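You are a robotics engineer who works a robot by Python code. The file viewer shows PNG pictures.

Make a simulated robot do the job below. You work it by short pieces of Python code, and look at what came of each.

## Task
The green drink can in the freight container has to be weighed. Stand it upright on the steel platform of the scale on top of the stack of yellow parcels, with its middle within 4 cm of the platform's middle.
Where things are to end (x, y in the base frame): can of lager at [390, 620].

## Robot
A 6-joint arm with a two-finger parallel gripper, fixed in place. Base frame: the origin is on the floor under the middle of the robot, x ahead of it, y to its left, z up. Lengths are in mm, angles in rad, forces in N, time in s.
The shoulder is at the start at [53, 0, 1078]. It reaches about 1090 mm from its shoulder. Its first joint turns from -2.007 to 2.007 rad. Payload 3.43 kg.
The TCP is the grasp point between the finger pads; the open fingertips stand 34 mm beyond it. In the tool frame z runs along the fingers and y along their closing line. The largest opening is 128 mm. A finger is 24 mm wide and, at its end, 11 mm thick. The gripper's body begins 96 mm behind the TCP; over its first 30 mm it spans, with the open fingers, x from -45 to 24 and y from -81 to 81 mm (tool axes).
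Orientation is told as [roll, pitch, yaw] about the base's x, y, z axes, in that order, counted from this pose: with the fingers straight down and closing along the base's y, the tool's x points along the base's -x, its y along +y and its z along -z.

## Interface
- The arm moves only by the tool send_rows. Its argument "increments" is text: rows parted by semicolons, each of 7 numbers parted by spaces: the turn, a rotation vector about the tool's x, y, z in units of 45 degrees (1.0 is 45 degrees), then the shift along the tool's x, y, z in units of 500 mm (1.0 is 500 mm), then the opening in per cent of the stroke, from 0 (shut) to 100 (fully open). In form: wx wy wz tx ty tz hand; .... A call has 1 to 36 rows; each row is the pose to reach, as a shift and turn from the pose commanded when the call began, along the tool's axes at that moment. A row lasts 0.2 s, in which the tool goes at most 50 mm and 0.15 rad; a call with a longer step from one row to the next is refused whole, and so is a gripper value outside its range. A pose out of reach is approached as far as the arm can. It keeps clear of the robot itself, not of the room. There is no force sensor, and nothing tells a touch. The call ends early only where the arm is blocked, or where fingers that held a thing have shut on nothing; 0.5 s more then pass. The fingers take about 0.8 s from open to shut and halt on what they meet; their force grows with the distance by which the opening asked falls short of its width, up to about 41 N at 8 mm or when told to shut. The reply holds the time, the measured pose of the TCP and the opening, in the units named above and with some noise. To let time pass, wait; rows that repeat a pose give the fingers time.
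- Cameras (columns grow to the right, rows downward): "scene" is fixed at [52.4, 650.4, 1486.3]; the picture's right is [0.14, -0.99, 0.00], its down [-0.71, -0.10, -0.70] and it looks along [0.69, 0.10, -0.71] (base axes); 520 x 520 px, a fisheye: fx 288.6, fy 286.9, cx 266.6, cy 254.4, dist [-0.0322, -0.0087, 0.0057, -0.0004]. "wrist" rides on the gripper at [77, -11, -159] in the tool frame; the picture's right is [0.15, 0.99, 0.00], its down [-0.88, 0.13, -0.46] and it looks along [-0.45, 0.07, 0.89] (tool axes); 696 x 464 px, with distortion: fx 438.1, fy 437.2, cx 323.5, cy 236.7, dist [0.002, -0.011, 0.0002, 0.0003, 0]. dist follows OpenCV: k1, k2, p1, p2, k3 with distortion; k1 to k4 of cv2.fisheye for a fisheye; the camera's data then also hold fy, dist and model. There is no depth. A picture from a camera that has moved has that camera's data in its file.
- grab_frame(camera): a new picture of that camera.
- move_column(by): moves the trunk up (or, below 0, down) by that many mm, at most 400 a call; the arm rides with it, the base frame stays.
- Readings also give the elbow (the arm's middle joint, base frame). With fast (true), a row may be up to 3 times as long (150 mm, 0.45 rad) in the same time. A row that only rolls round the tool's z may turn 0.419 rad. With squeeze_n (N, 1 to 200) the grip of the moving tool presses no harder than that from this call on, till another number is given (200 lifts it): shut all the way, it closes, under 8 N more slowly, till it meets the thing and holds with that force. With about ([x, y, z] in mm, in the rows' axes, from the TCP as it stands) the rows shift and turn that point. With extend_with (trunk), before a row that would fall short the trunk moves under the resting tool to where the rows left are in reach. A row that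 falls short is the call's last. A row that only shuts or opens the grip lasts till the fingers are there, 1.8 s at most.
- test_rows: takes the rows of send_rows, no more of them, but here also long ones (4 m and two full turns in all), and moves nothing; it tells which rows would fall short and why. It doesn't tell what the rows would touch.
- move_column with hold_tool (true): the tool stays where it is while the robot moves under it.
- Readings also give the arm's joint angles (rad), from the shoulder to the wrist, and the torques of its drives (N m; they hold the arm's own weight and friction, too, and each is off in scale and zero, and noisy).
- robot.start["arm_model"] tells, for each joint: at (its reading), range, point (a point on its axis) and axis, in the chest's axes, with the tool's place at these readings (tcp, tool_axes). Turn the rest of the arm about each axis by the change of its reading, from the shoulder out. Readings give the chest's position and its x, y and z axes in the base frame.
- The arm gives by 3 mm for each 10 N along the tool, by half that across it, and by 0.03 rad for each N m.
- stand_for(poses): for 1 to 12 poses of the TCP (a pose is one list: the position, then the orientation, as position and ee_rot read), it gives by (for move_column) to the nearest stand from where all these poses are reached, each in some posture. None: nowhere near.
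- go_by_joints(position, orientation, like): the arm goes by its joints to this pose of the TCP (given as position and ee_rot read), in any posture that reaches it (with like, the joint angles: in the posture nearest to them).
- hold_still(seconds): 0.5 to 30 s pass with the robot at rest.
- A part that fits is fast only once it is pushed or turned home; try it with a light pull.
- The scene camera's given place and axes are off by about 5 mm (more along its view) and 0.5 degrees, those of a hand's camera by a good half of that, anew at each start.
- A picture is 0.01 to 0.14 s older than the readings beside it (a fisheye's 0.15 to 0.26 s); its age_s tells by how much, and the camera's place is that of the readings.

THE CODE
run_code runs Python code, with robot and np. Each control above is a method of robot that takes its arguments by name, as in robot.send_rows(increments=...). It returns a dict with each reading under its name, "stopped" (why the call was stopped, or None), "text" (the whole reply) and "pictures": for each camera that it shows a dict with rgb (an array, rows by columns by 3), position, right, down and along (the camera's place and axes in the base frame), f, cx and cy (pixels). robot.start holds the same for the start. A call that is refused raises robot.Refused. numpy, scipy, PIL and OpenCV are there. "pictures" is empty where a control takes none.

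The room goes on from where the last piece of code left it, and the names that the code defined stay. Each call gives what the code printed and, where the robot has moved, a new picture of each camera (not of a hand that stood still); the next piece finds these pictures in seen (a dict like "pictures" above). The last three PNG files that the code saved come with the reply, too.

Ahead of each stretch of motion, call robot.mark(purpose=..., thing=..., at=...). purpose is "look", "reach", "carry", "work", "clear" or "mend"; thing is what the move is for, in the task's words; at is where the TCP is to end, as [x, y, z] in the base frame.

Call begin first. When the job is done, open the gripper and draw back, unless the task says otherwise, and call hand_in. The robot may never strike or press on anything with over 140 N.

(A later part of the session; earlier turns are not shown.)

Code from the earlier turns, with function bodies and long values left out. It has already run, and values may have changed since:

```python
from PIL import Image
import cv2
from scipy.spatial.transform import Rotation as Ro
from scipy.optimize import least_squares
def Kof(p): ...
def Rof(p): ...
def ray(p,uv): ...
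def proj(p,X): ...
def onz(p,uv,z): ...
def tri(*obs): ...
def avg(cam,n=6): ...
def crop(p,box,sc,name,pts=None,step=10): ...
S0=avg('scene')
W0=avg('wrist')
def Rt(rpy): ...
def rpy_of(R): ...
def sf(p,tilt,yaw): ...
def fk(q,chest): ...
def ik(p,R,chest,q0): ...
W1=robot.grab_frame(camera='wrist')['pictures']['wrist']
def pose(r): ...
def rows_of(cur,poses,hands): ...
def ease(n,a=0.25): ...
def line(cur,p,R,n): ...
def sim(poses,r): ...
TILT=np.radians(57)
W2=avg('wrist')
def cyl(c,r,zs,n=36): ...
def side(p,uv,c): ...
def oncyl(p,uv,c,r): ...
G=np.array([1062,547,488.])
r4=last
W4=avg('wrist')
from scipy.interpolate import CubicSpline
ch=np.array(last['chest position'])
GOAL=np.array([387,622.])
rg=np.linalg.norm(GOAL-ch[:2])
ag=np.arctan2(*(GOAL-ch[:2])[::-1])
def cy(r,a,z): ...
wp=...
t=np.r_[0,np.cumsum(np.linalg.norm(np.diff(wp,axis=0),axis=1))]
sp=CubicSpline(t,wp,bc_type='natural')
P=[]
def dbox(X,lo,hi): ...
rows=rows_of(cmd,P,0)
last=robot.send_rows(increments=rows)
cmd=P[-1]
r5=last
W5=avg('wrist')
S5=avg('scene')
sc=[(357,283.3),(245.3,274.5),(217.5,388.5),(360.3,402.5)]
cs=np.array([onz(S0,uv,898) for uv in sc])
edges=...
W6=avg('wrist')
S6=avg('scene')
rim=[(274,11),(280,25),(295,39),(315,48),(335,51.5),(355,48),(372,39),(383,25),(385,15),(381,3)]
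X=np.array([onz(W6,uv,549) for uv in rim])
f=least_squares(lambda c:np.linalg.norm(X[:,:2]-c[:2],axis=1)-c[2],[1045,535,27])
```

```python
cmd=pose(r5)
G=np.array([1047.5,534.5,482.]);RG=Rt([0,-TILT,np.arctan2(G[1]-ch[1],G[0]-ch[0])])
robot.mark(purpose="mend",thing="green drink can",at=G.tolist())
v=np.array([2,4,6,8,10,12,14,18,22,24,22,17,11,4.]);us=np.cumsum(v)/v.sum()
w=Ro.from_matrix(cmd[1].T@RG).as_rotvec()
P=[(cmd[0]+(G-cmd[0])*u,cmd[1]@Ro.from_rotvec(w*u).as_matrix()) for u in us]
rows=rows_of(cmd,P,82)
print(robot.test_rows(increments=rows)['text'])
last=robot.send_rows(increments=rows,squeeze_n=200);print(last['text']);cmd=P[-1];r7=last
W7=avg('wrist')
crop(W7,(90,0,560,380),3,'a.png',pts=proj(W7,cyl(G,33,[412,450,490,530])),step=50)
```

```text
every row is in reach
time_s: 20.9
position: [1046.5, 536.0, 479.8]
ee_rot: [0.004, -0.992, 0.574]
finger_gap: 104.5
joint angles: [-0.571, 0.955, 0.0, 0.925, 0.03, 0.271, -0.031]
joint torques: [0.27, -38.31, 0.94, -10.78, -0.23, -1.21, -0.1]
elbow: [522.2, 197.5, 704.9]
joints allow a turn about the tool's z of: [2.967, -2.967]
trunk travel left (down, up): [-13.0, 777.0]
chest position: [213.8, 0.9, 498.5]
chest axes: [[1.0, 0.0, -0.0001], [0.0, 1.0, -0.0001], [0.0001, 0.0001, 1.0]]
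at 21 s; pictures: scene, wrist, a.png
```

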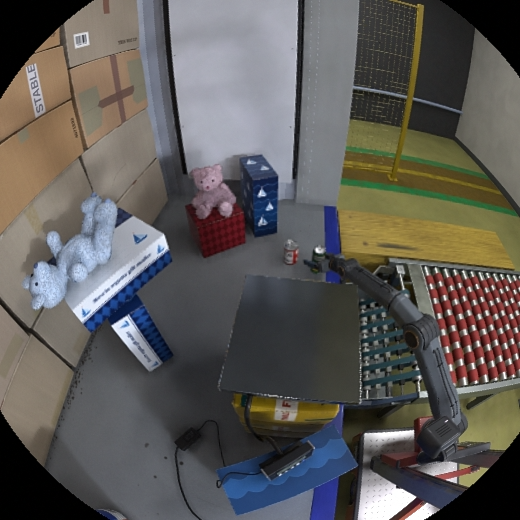

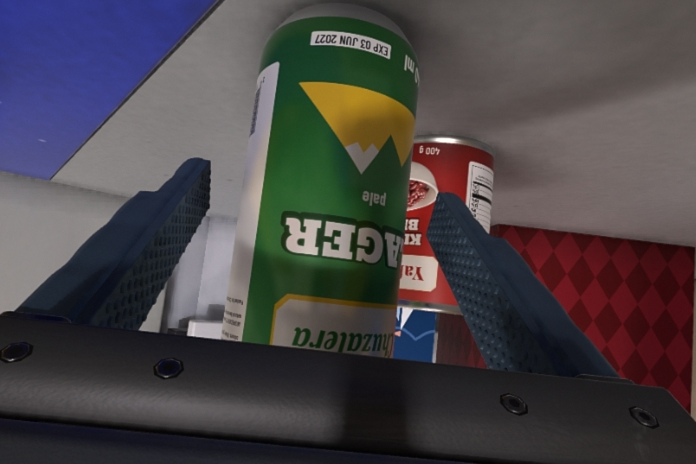

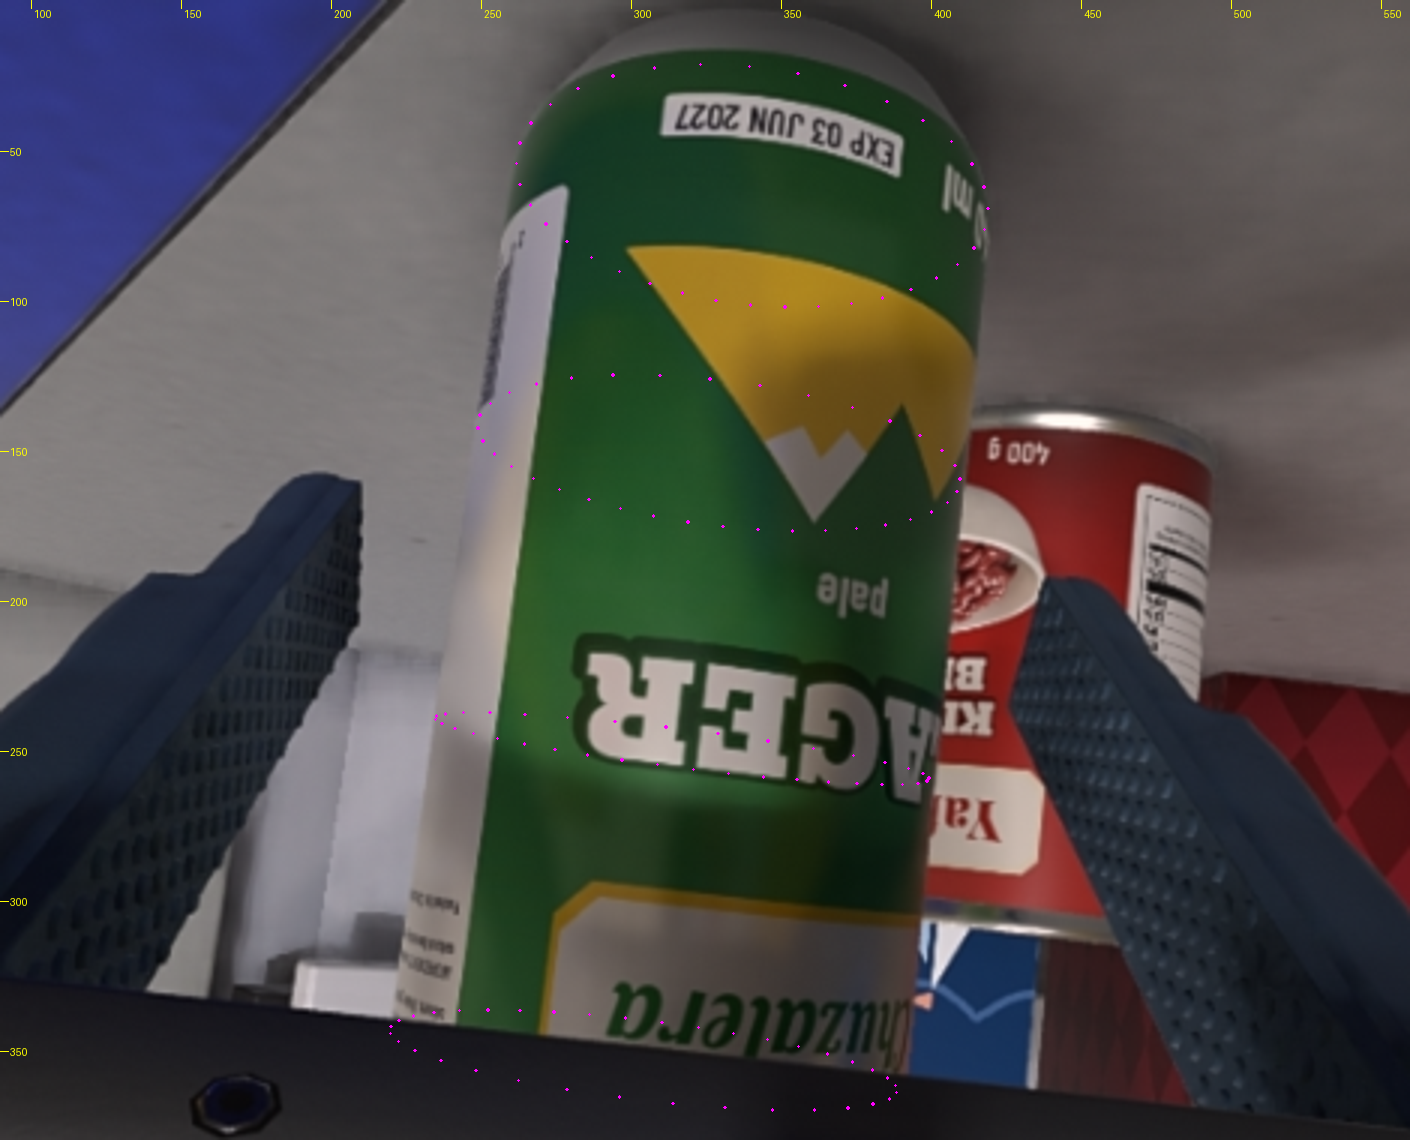

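```python
last=robot.send_rows(increments='0 0 0 0 0 0 0; 0 0 0 0 0 0 0');print(last['text']);r8=last
W8=robot.grab_frame(camera='wrist')['pictures']['wrist']
robot.mark(purpose="carry",thing="green drink can",at=[387,622,979])
P=line(cmd,G+[0,0,20],RG,5)
last=robot.send_rows(increments=rows_of(cmd,P,0));print(last['text']);cmd=P[-1];r9=last
W9=robot.grab_frame(camera='wrist')['pictures']['wrist']
def shift(A,B,boxes=[(305,25,395,65),(325,130,395,180),(280,210,380,265)]):
    out=[]
    a=cv2.cvtColor(A['rgb'],cv2.COLOR_RGB2GRAY);b=cv2.cvtColor(B['rgb'],cv2.COLOR_RGB2GRAY)
    for x0,y0,x1,y1 in boxes:
        m=cv2.matchTemplate(b,a[y0:y1,x0:x1],cv2.TM_CCOEFF_NORMED);_,sc,_,(x,y)=cv2.minMaxLoc(m)
        dy=0.5*(m[y-1,x]-m[y+1,x])/(m[y-1,x]-2*m[y,x]+m[y+1,x]) if y>0 else 0
        out.append((x-x0,round(float(y+dy-y0),1),round(sc,2)))
    return out
print(shift(W7,W8));print(shift(W8,W9))
W9b=robot.grab_frame(camera='wrist')['pictures']['wrist'];print(shift(W8,W9b))
Image.fromarray(np.hstack([W8['rgb'],W9['rgb']])).save('a.png')
```

```text
time_s: 22.6
position: [1045.7, 534.7, 481.6]
ee_rot: [0.003, -0.993, 0.567]
finger_gap: 65.0
joint angles: [-0.572, 0.953, 0.0, 0.927, 0.002, 0.271, 0.0]
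joint torques: [-0.84, -36.75, 0.77, -10.58, -0.08, -0.92, -0.13]
elbow: [521.6, 196.1, 708.2]
joints allow a turn about the tool's z of: [2.967, -2.967]
trunk travel left (down, up): [-13.0, 777.0]
chest position: [213.8, 0.8, 498.5]
chest axes: [[1.0, 0.0, -0.0001], [0.0, 1.0, -0.0001], [0.0001, 0.0001, 1.0]]
time_s: 24.0
position: [1048.7, 535.7, 501.6]
ee_rot: [0.003, -0.993, 0.567]
finger_gap: 65.0
joint angles: [-0.571, 0.948, 0.0, 0.887, 0.005, 0.314, -0.003]
joint torques: [1.02, -42.01, 0.97, -13.87, -0.06, -2.07, -0.1]
elbow: [522.3, 196.2, 708.9]
joints allow a turn about the tool's z of: [2.967, -2.967]
trunk travel left (down, up): [-13.0, 777.0]
chest position: [213.8, 0.9, 498.4]
chest axes: [[1.0, 0.0, -0.0003], [0.0, 1.0, -0.0002], [0.0003, 0.0002, 1.0]]
[(3, -2.9, 0.98), (3, -2.9, 1.0), (3, -3.1, 0.99)]
[(0, 0.0, 1.0), (0, -0.1, 0.99), (0, -0.0, 1.0)]
[(0, 0.0, 1.0), (0, -0.1, 0.99), (0, -0.0, 1.0)]
at 24 s; pictures: scene, wrist, a.png
```

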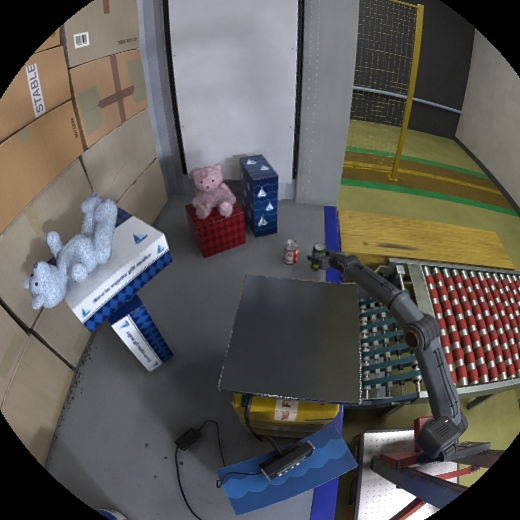

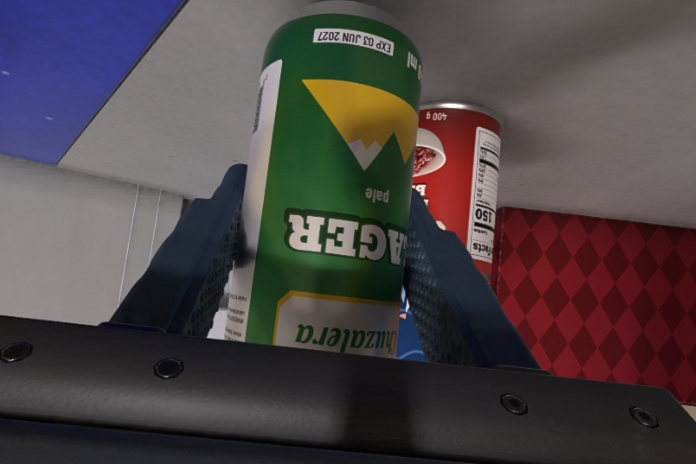

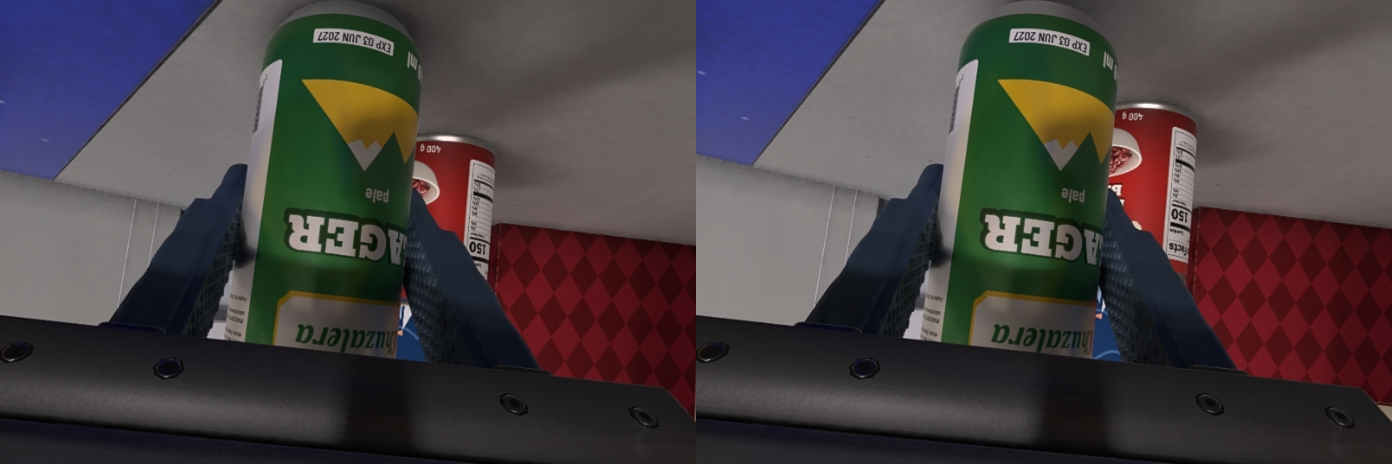

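```python
a0=np.arctan2(G[1]-ch[1],G[0]-ch[0])
wp=np.array([cmd[0],cy(984,a0,555),cy(945,.58,680),cy(872,.61,815),cy(775,.67,938),cy(688,.78,1010),cy(648,.95,1035),cy(642,1.15,1028),cy(rg,ag,1004)])
t=np.r_[0,np.cumsum(np.linalg.norm(np.diff(wp,axis=0),axis=1))];sp=CubicSpline(t,wp,bc_type='natural');L=t[-1];print(L)
def seg(s0,s1,n,a):
    P=[]
    for u in ease(n,a):
        p=sp(s0+u*(s1-s0));P.append((p,Rt([0,-TILT,np.arctan2(p[1]-ch[1],p[0]-ch[0])])))
    return P
PA=seg(0,370,26,0.2);PB=seg(370,L,36,0.16)
print(robot.test_rows(increments=rows_of(cmd,(PA+PB)[1::2],0))['text'])
robot.mark(purpose="carry",thing="green drink can",at=[387,622,979])
last=robot.send_rows(increments=rows_of(cmd,PA,0));print(last['text']);cmd=PA[-1]
Wa=robot.grab_frame(camera='wrist')['pictures']['wrist'];sh=shift(W8,Wa);print(sh)
if last['stopped'] is None and abs(sh[2][1])<4 and sh[2][2]>.8:
    last=robot.send_rows(increments=rows_of(cmd,PB,0));print(last['text']);cmd=PB[-1]
    W10=avg('wrist',3);S10=robot.grab_frame(camera='scene')['pictures']['scene'];print(shift(W8,W10))
    crop(W10,(0,0,696,464),2,'a.png',pts=proj(W10,edges),step=50)
    crop(S10,(200,230,420,420),5,'b.png',step=20)
r10=last
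```

```text
993.9093318801642
every row is in reach
time_s: 29.5
position: [913.1, 497.8, 839.8]
ee_rot: [0.003, -0.994, 0.619]
finger_gap: 65.0
joint angles: [-0.618, 0.531, 0.0, 0.806, 0.005, 0.813, -0.005]
joint torques: [0.37, -33.43, 1.18, -13.09, -0.16, -2.13, -0.12]
elbow: [415.2, 142.8, 838.8]
joints allow a turn about the tool's z of: [2.967, -2.967]
trunk travel left (down, up): [-13.0, 777.0]
chest position: [213.8, 0.9, 498.4]
chest axes: [[1.0, 0.0, -0.0003], [0.0, 1.0, -0.0002], [0.0003, 0.0002, 1.0]]
[(0, 0.0, 1.0), (0, -0.2, 0.92), (0, 0.0, 0.96)]
time_s: 37.1
position: [386.4, 619.3, 1003.3]
ee_rot: [0.002, -0.993, 1.297]
finger_gap: 65.0
joint angles: [-1.3, 0.084, 0.0, 1.016, 0.0, 1.049, 0.002]
joint torques: [0.86, -19.47, 0.83, -11.7, 0.04, -2.11, -0.17]
elbow: [235.8, 75.1, 910.2]
joints allow a turn about the tool's z of: [2.967, -2.967]
trunk travel left (down, up): [-13.0, 777.0]
chest position: [213.8, 0.9, 498.4]
chest axes: [[1.0, 0.0, -0.0001], [0.0, 1.0, -0.0002], [0.0001, 0.0002, 1.0]]
[(0, 0.0, 0.97), (0, 0.1, 0.91), (0, 0.0, 0.84)]
at 37 s; pictures: scene, wrist, a.png, b.png
```

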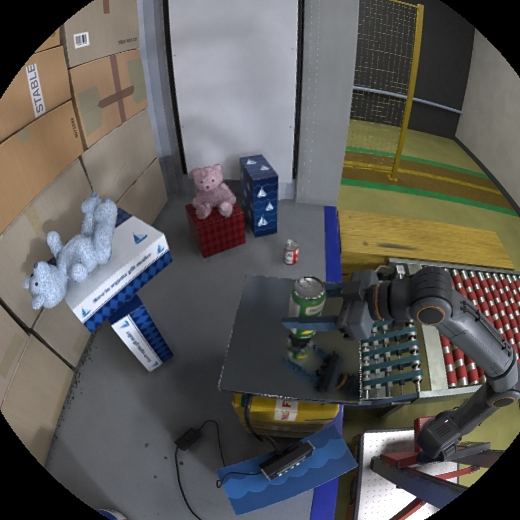

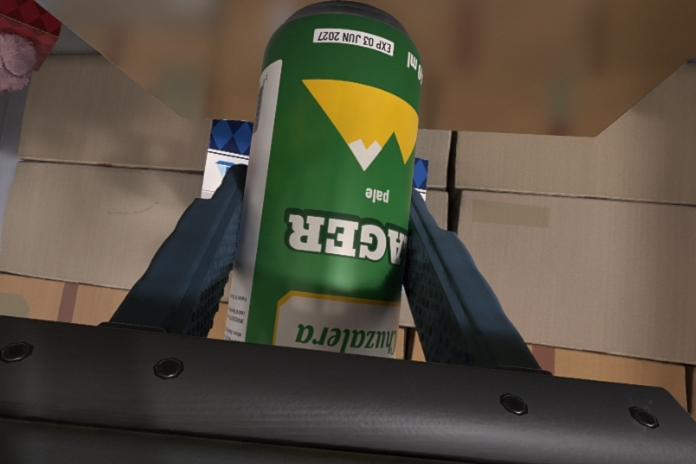

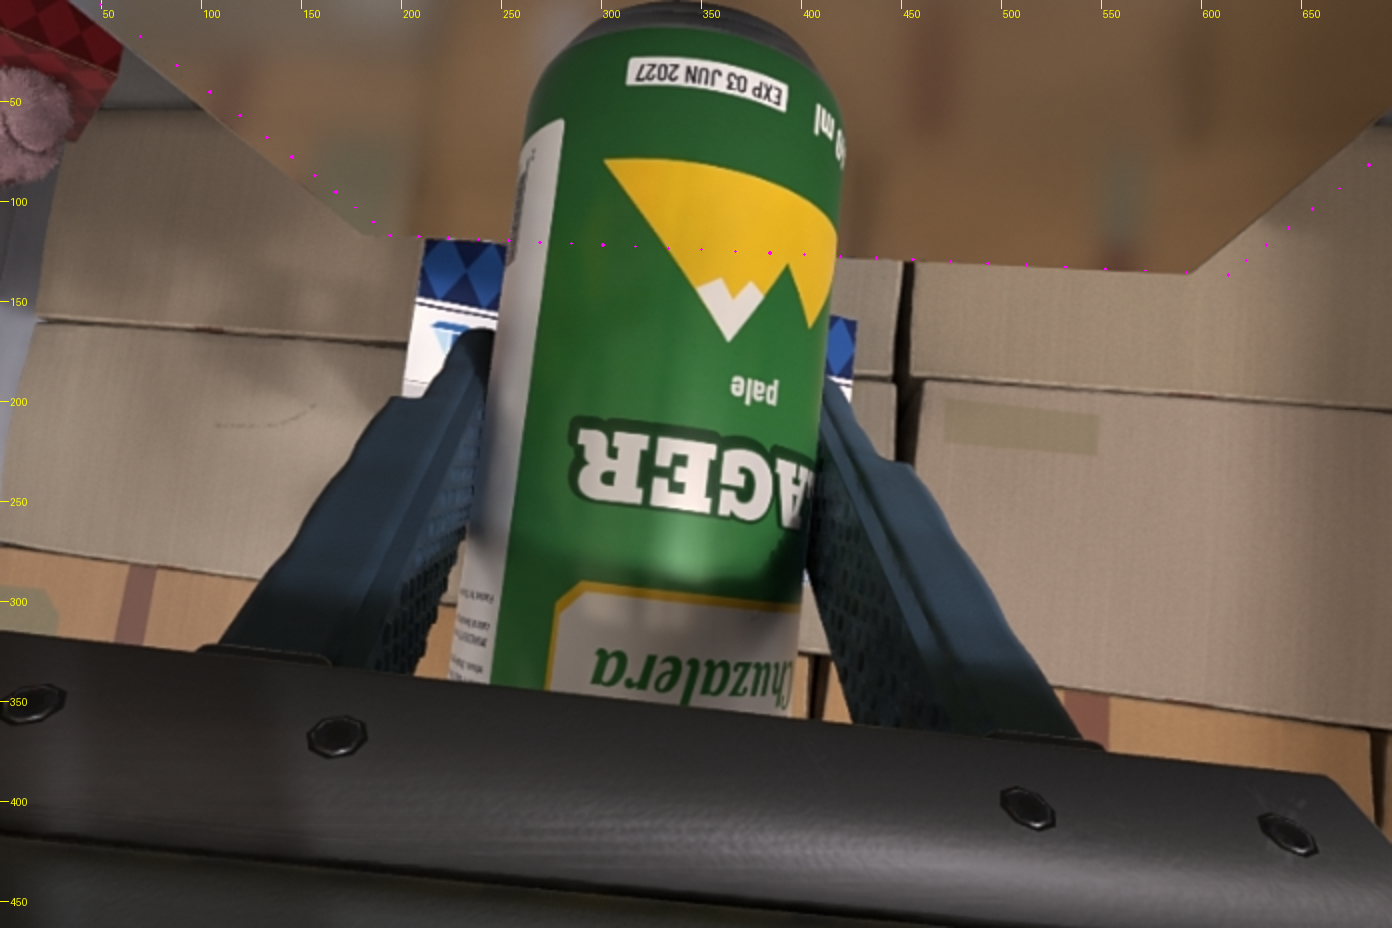

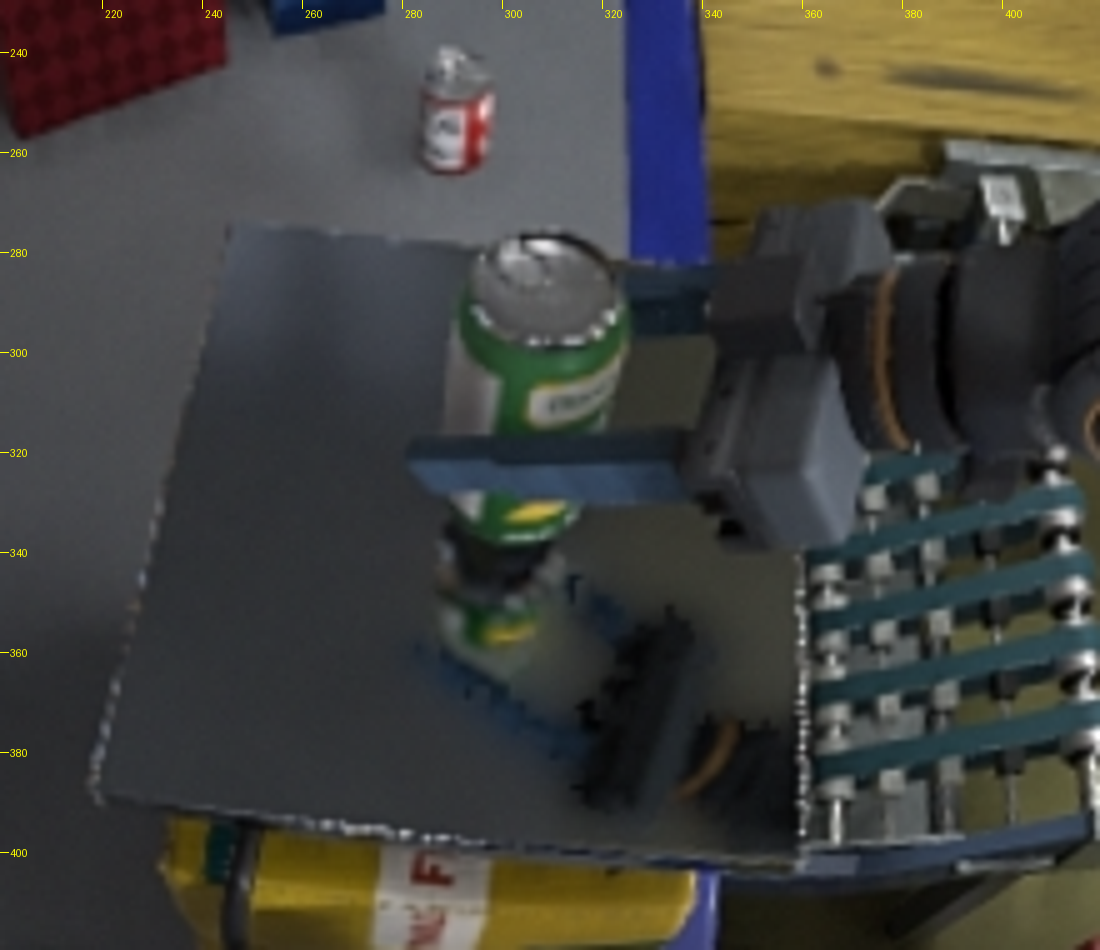

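```python
A=tri((S0,sc[1]),(W10,(180,117)));B=tri((S0,sc[2]),(W10,(596,136)));print(A,B)
for z in [895,898,901]:
    a=onz(W10,(180,117),z);b=onz(W10,(596,136),z);c_=onz(W1,(632,222),z);print(z,a,b,c_,(b+c_)/2)
print('floor at tin',oncyl(W7,(447,134),np.array([1097.5,666]),37.3),oncyl(W4,(462,107),np.array([1097.5,666]),37.3))
for rr in [24,26,28]: print(rr,oncyl(W7,(340,2.5),np.array([1047.5,534.5]),rr))
print('box corner floor',tri((W6,(352,76)),(S0,(277,232.5))),tri((W6,(493,98)),(S0,(245,243))))
print('sill end',tri((W6,(76,70)),(W7,(50,180)),(W2,(89,146)),(S0,(323.5,205.5))))
```

```text
(array([551.304, 776.08 , 895.973]), [5.4, 5.4]) (array([225.136, 780.56 , 894.346]), [4.7, 4.7])
895 [562.051 785.298 895.   ] [228.268 784.965 895.   ] [551.701 474.54  895.   ] [389.985 629.752 895.   ]
898 [557.215 777.584 898.   ] [231.041 777.258 898.   ] [550.636 472.018 898.   ] [390.838 624.638 898.   ]
901 [552.378 769.869 901.   ] [233.813 769.551 901.   ] [549.571 469.495 901.   ] [391.692 619.523 901.   ]
floor at tin [1071.401  639.352  403.05 ] [1071.848  638.921  402.477]
24 [1030.009  518.066  398.615]
26 [1028.362  516.901  399.998]
28 [1026.717  515.737  401.38 ]
box corner floor (array([1308.606,  762.199,  397.275]), [6.7, 6.7]) (array([1206.564,  931.246,  390.965]), [9.5, 9.5])
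sill end (array([1611.17 ,  482.642,  405.75 ]), [4.7, 1.3, 4.4, 9.9])
at 37 s; pictures: none, as the robot has not moved
```

```python
PL=np.array([390,622.5,976.5])
robot.mark(purpose="carry",thing="green drink can",at=PL.tolist())
P=line(cmd,PL,cmd[1],7)
last=robot.send_rows(increments=rows_of(cmd,P,0));print(last['text']);cmd=P[-1]
W11=robot.grab_frame(camera='wrist')['pictures']['wrist'];print(shift(W10,W11))
S11=robot.grab_frame(camera='scene')['pictures']['scene']
crop(S11,(260,270,370,400),8,'b.png',step=20)
```

```text
time_s: 38.7
position: [388.7, 619.5, 980.6]
ee_rot: [0.004, -0.996, 1.296]
finger_gap: 65.0
joint angles: [-1.293, 0.051, 0.0, 1.122, 0.007, 0.974, -0.003]
joint torques: [0.34, -12.45, 1.25, -6.9, -0.16, 0.25, -0.08]
elbow: [230.0, 61.9, 913.1]
joints allow a turn about the tool's z of: [2.967, -2.967]
trunk travel left (down, up): [-13.0, 777.0]
chest position: [213.7, 0.8, 498.6]
chest axes: [[1.0, 0.0001, 0.0], [-0.0001, 1.0, 0.0], [0.0, 0.0, 1.0]]
[(0, -0.0, 1.0), (0, 0.0, 1.0), (0, 0.0, 1.0)]
at 39 s; pictures: scene, wrist, b.png
```

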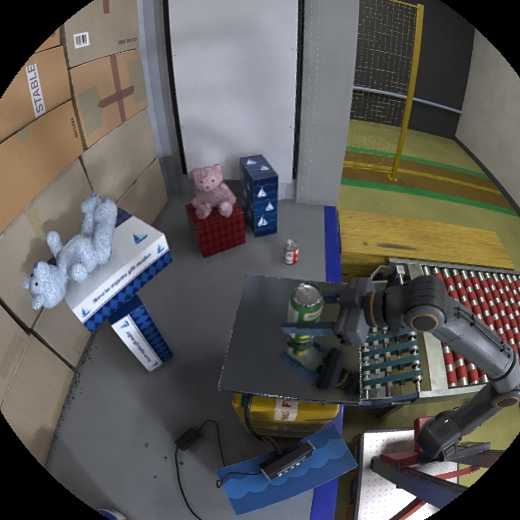

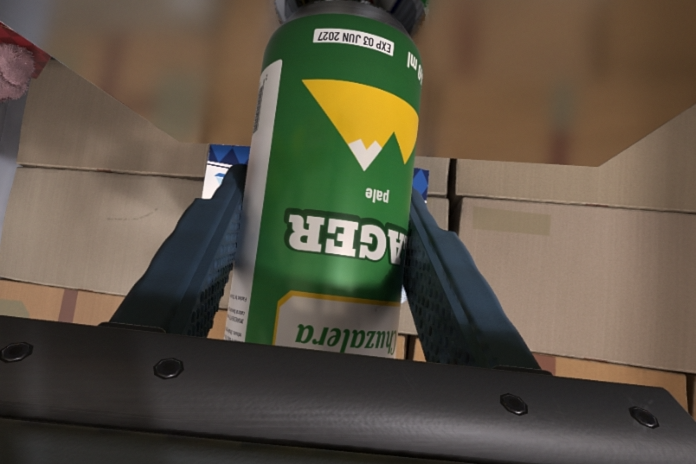

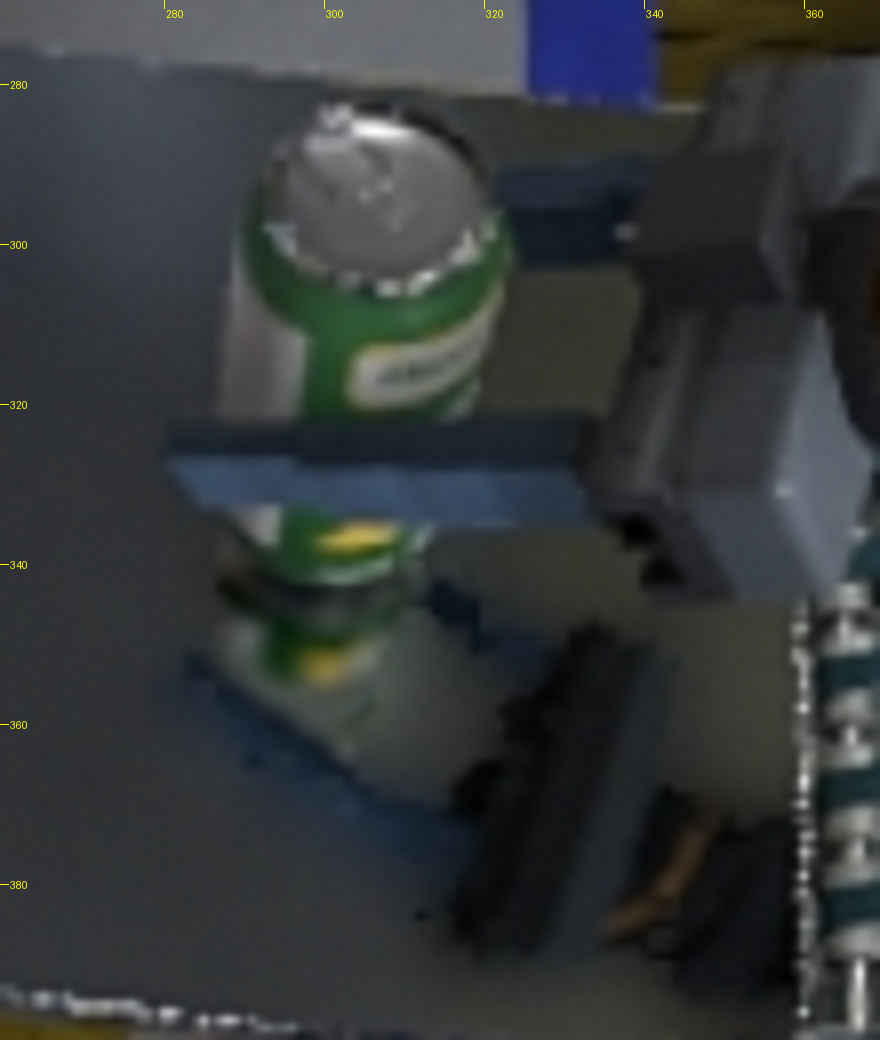

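```python
OUT=cmd[0]-160*cmd[1][:,2]
robot.mark(purpose="clear",thing="green drink can",at=OUT.round().tolist())
P=line(cmd,OUT,cmd[1],7);rows=rows_of(cmd,P,100)
print(robot.test_rows(increments=rows)['text'])
last=robot.send_rows(increments='0 0 0 0 0 0 100');print(last['finger_gap'])
if last['finger_gap']>110:
    last=robot.send_rows(increments=rows);print(last['text']);cmd=P[-1]
W12=avg('wrist',3);S12=robot.grab_frame(camera='scene')['pictures']['scene']
C=np.array([389,620])
crop(W12,(130,0,560,380),3,'a.png',pts=proj(W12,np.r_[cyl(C,33,[910]),cyl(C,27,[1048])]),step=50)
crop(S12,(205,260,385,420),6,'b.png',step=20)
Image.fromarray(np.hstack([S0['rgb'],S12['rgb'],np.clip(3*np.abs(S0['rgb'].astype(int)-S12['rgb']),0,255).astype(np.uint8)])).save('c.png')
```

```text
every row is in reach
128.0
time_s: 42.0
position: [354.1, 491.1, 1062.5]
ee_rot: [0.004, -0.996, 1.296]
finger_gap: 128.0
joint angles: [-1.29, -0.14, 0.0, 1.087, 0.009, 1.197, -0.007]
joint torques: [0.62, -7.57, 0.72, -8.21, -0.02, -1.05, -0.14]
elbow: [208.5, -14.2, 922.0]
joints allow a turn about the tool's z of: [2.967, -2.967]
trunk travel left (down, up): [-13.0, 777.0]
chest position: [213.7, 0.8, 498.5]
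chest axes: [[1.0, 0.0, -0.0001], [0.0, 1.0, 0.0], [0.0001, 0.0, 1.0]]
at 42 s; pictures: scene, wrist, a.png, b.png, c.png
```

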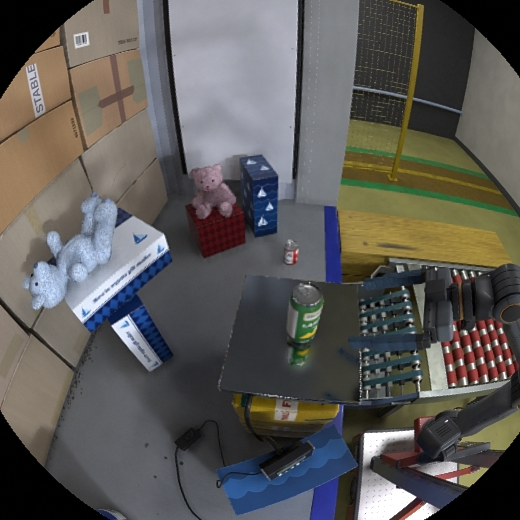

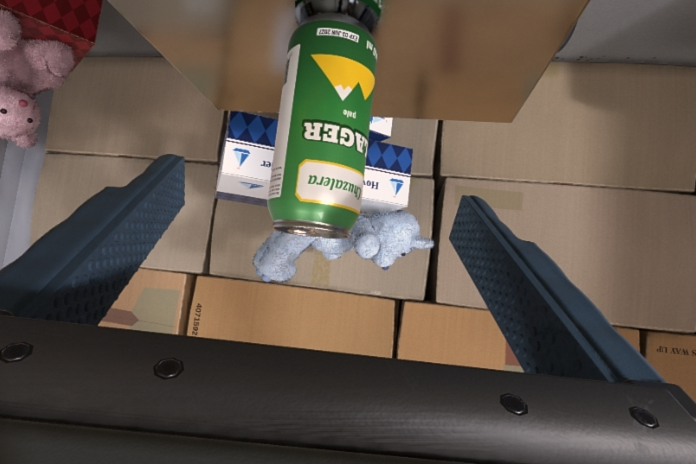

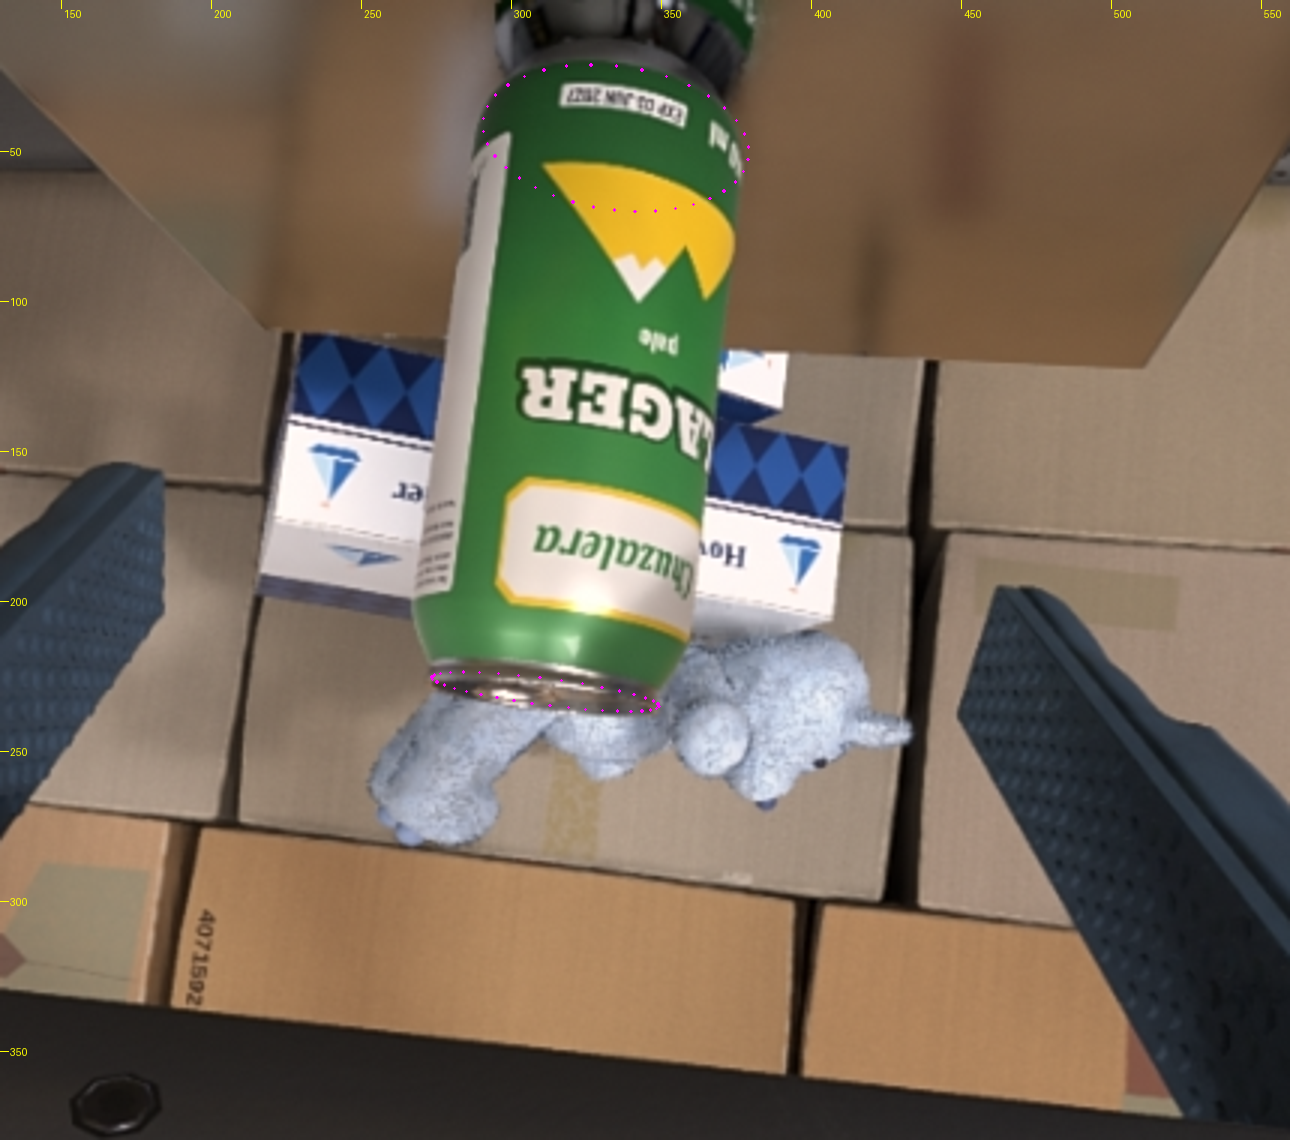

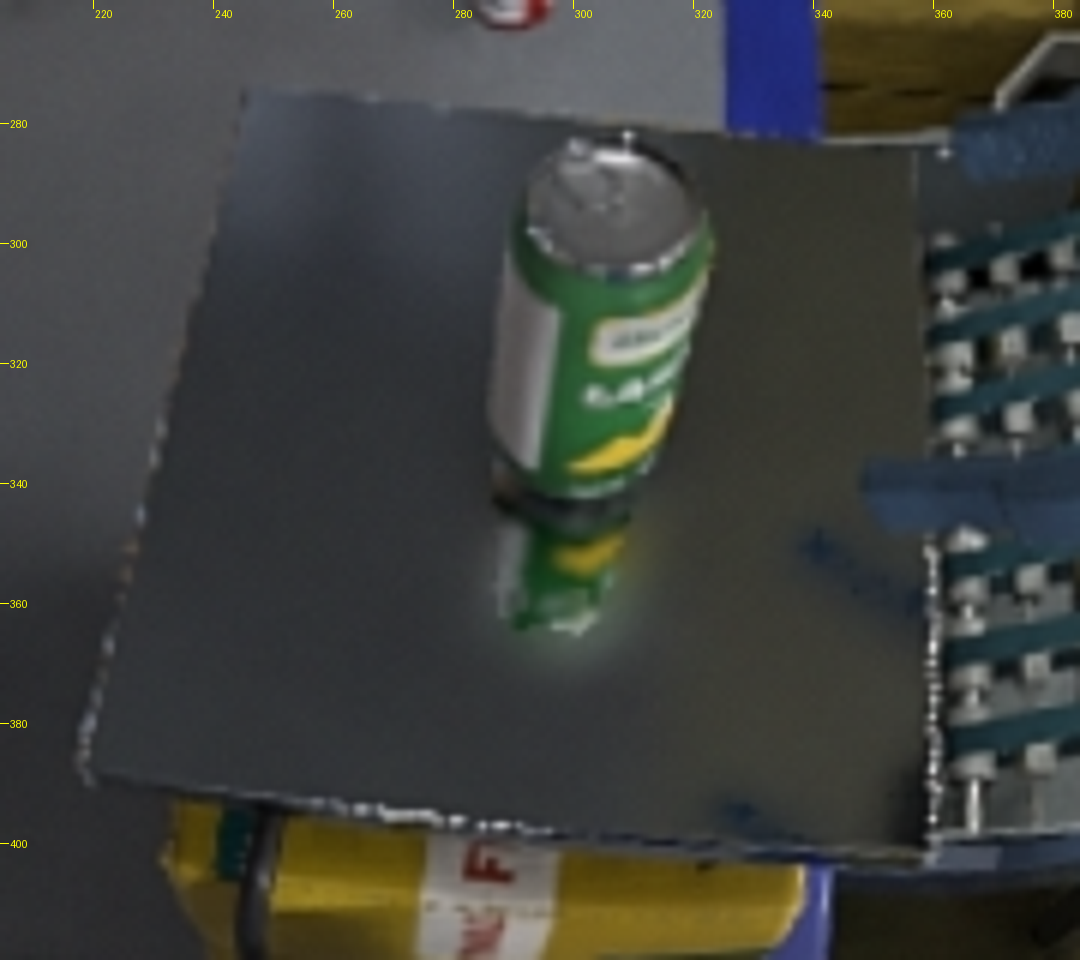

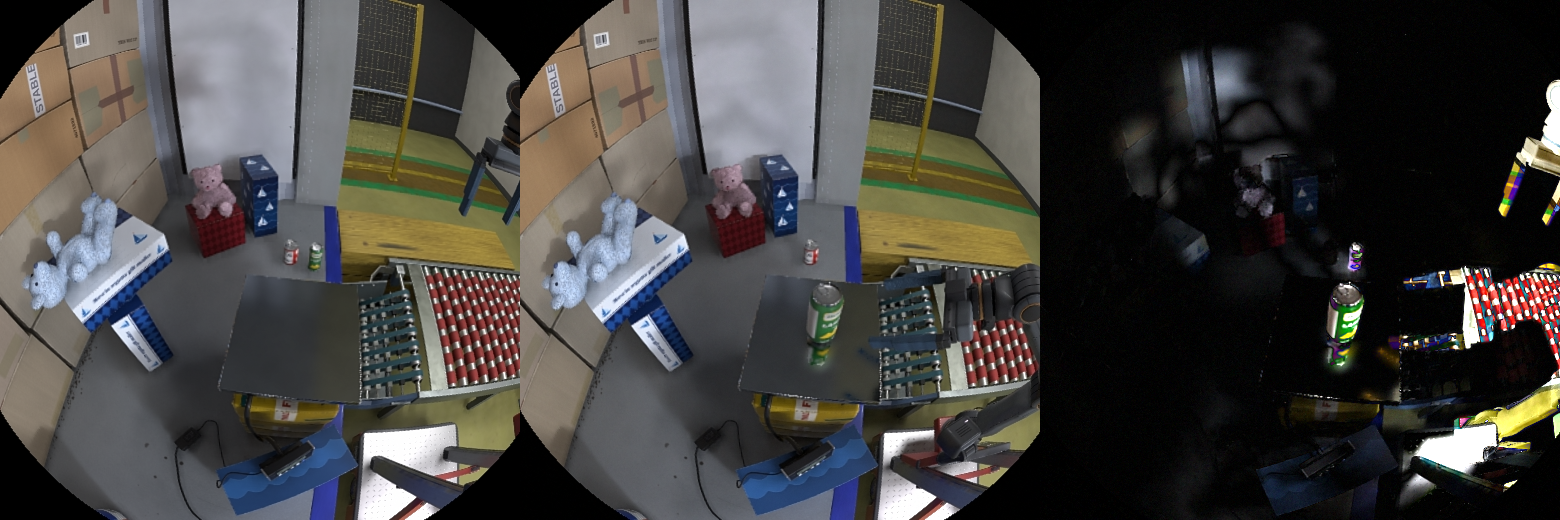

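Request:
hand_in()

```text
Handed in.
```

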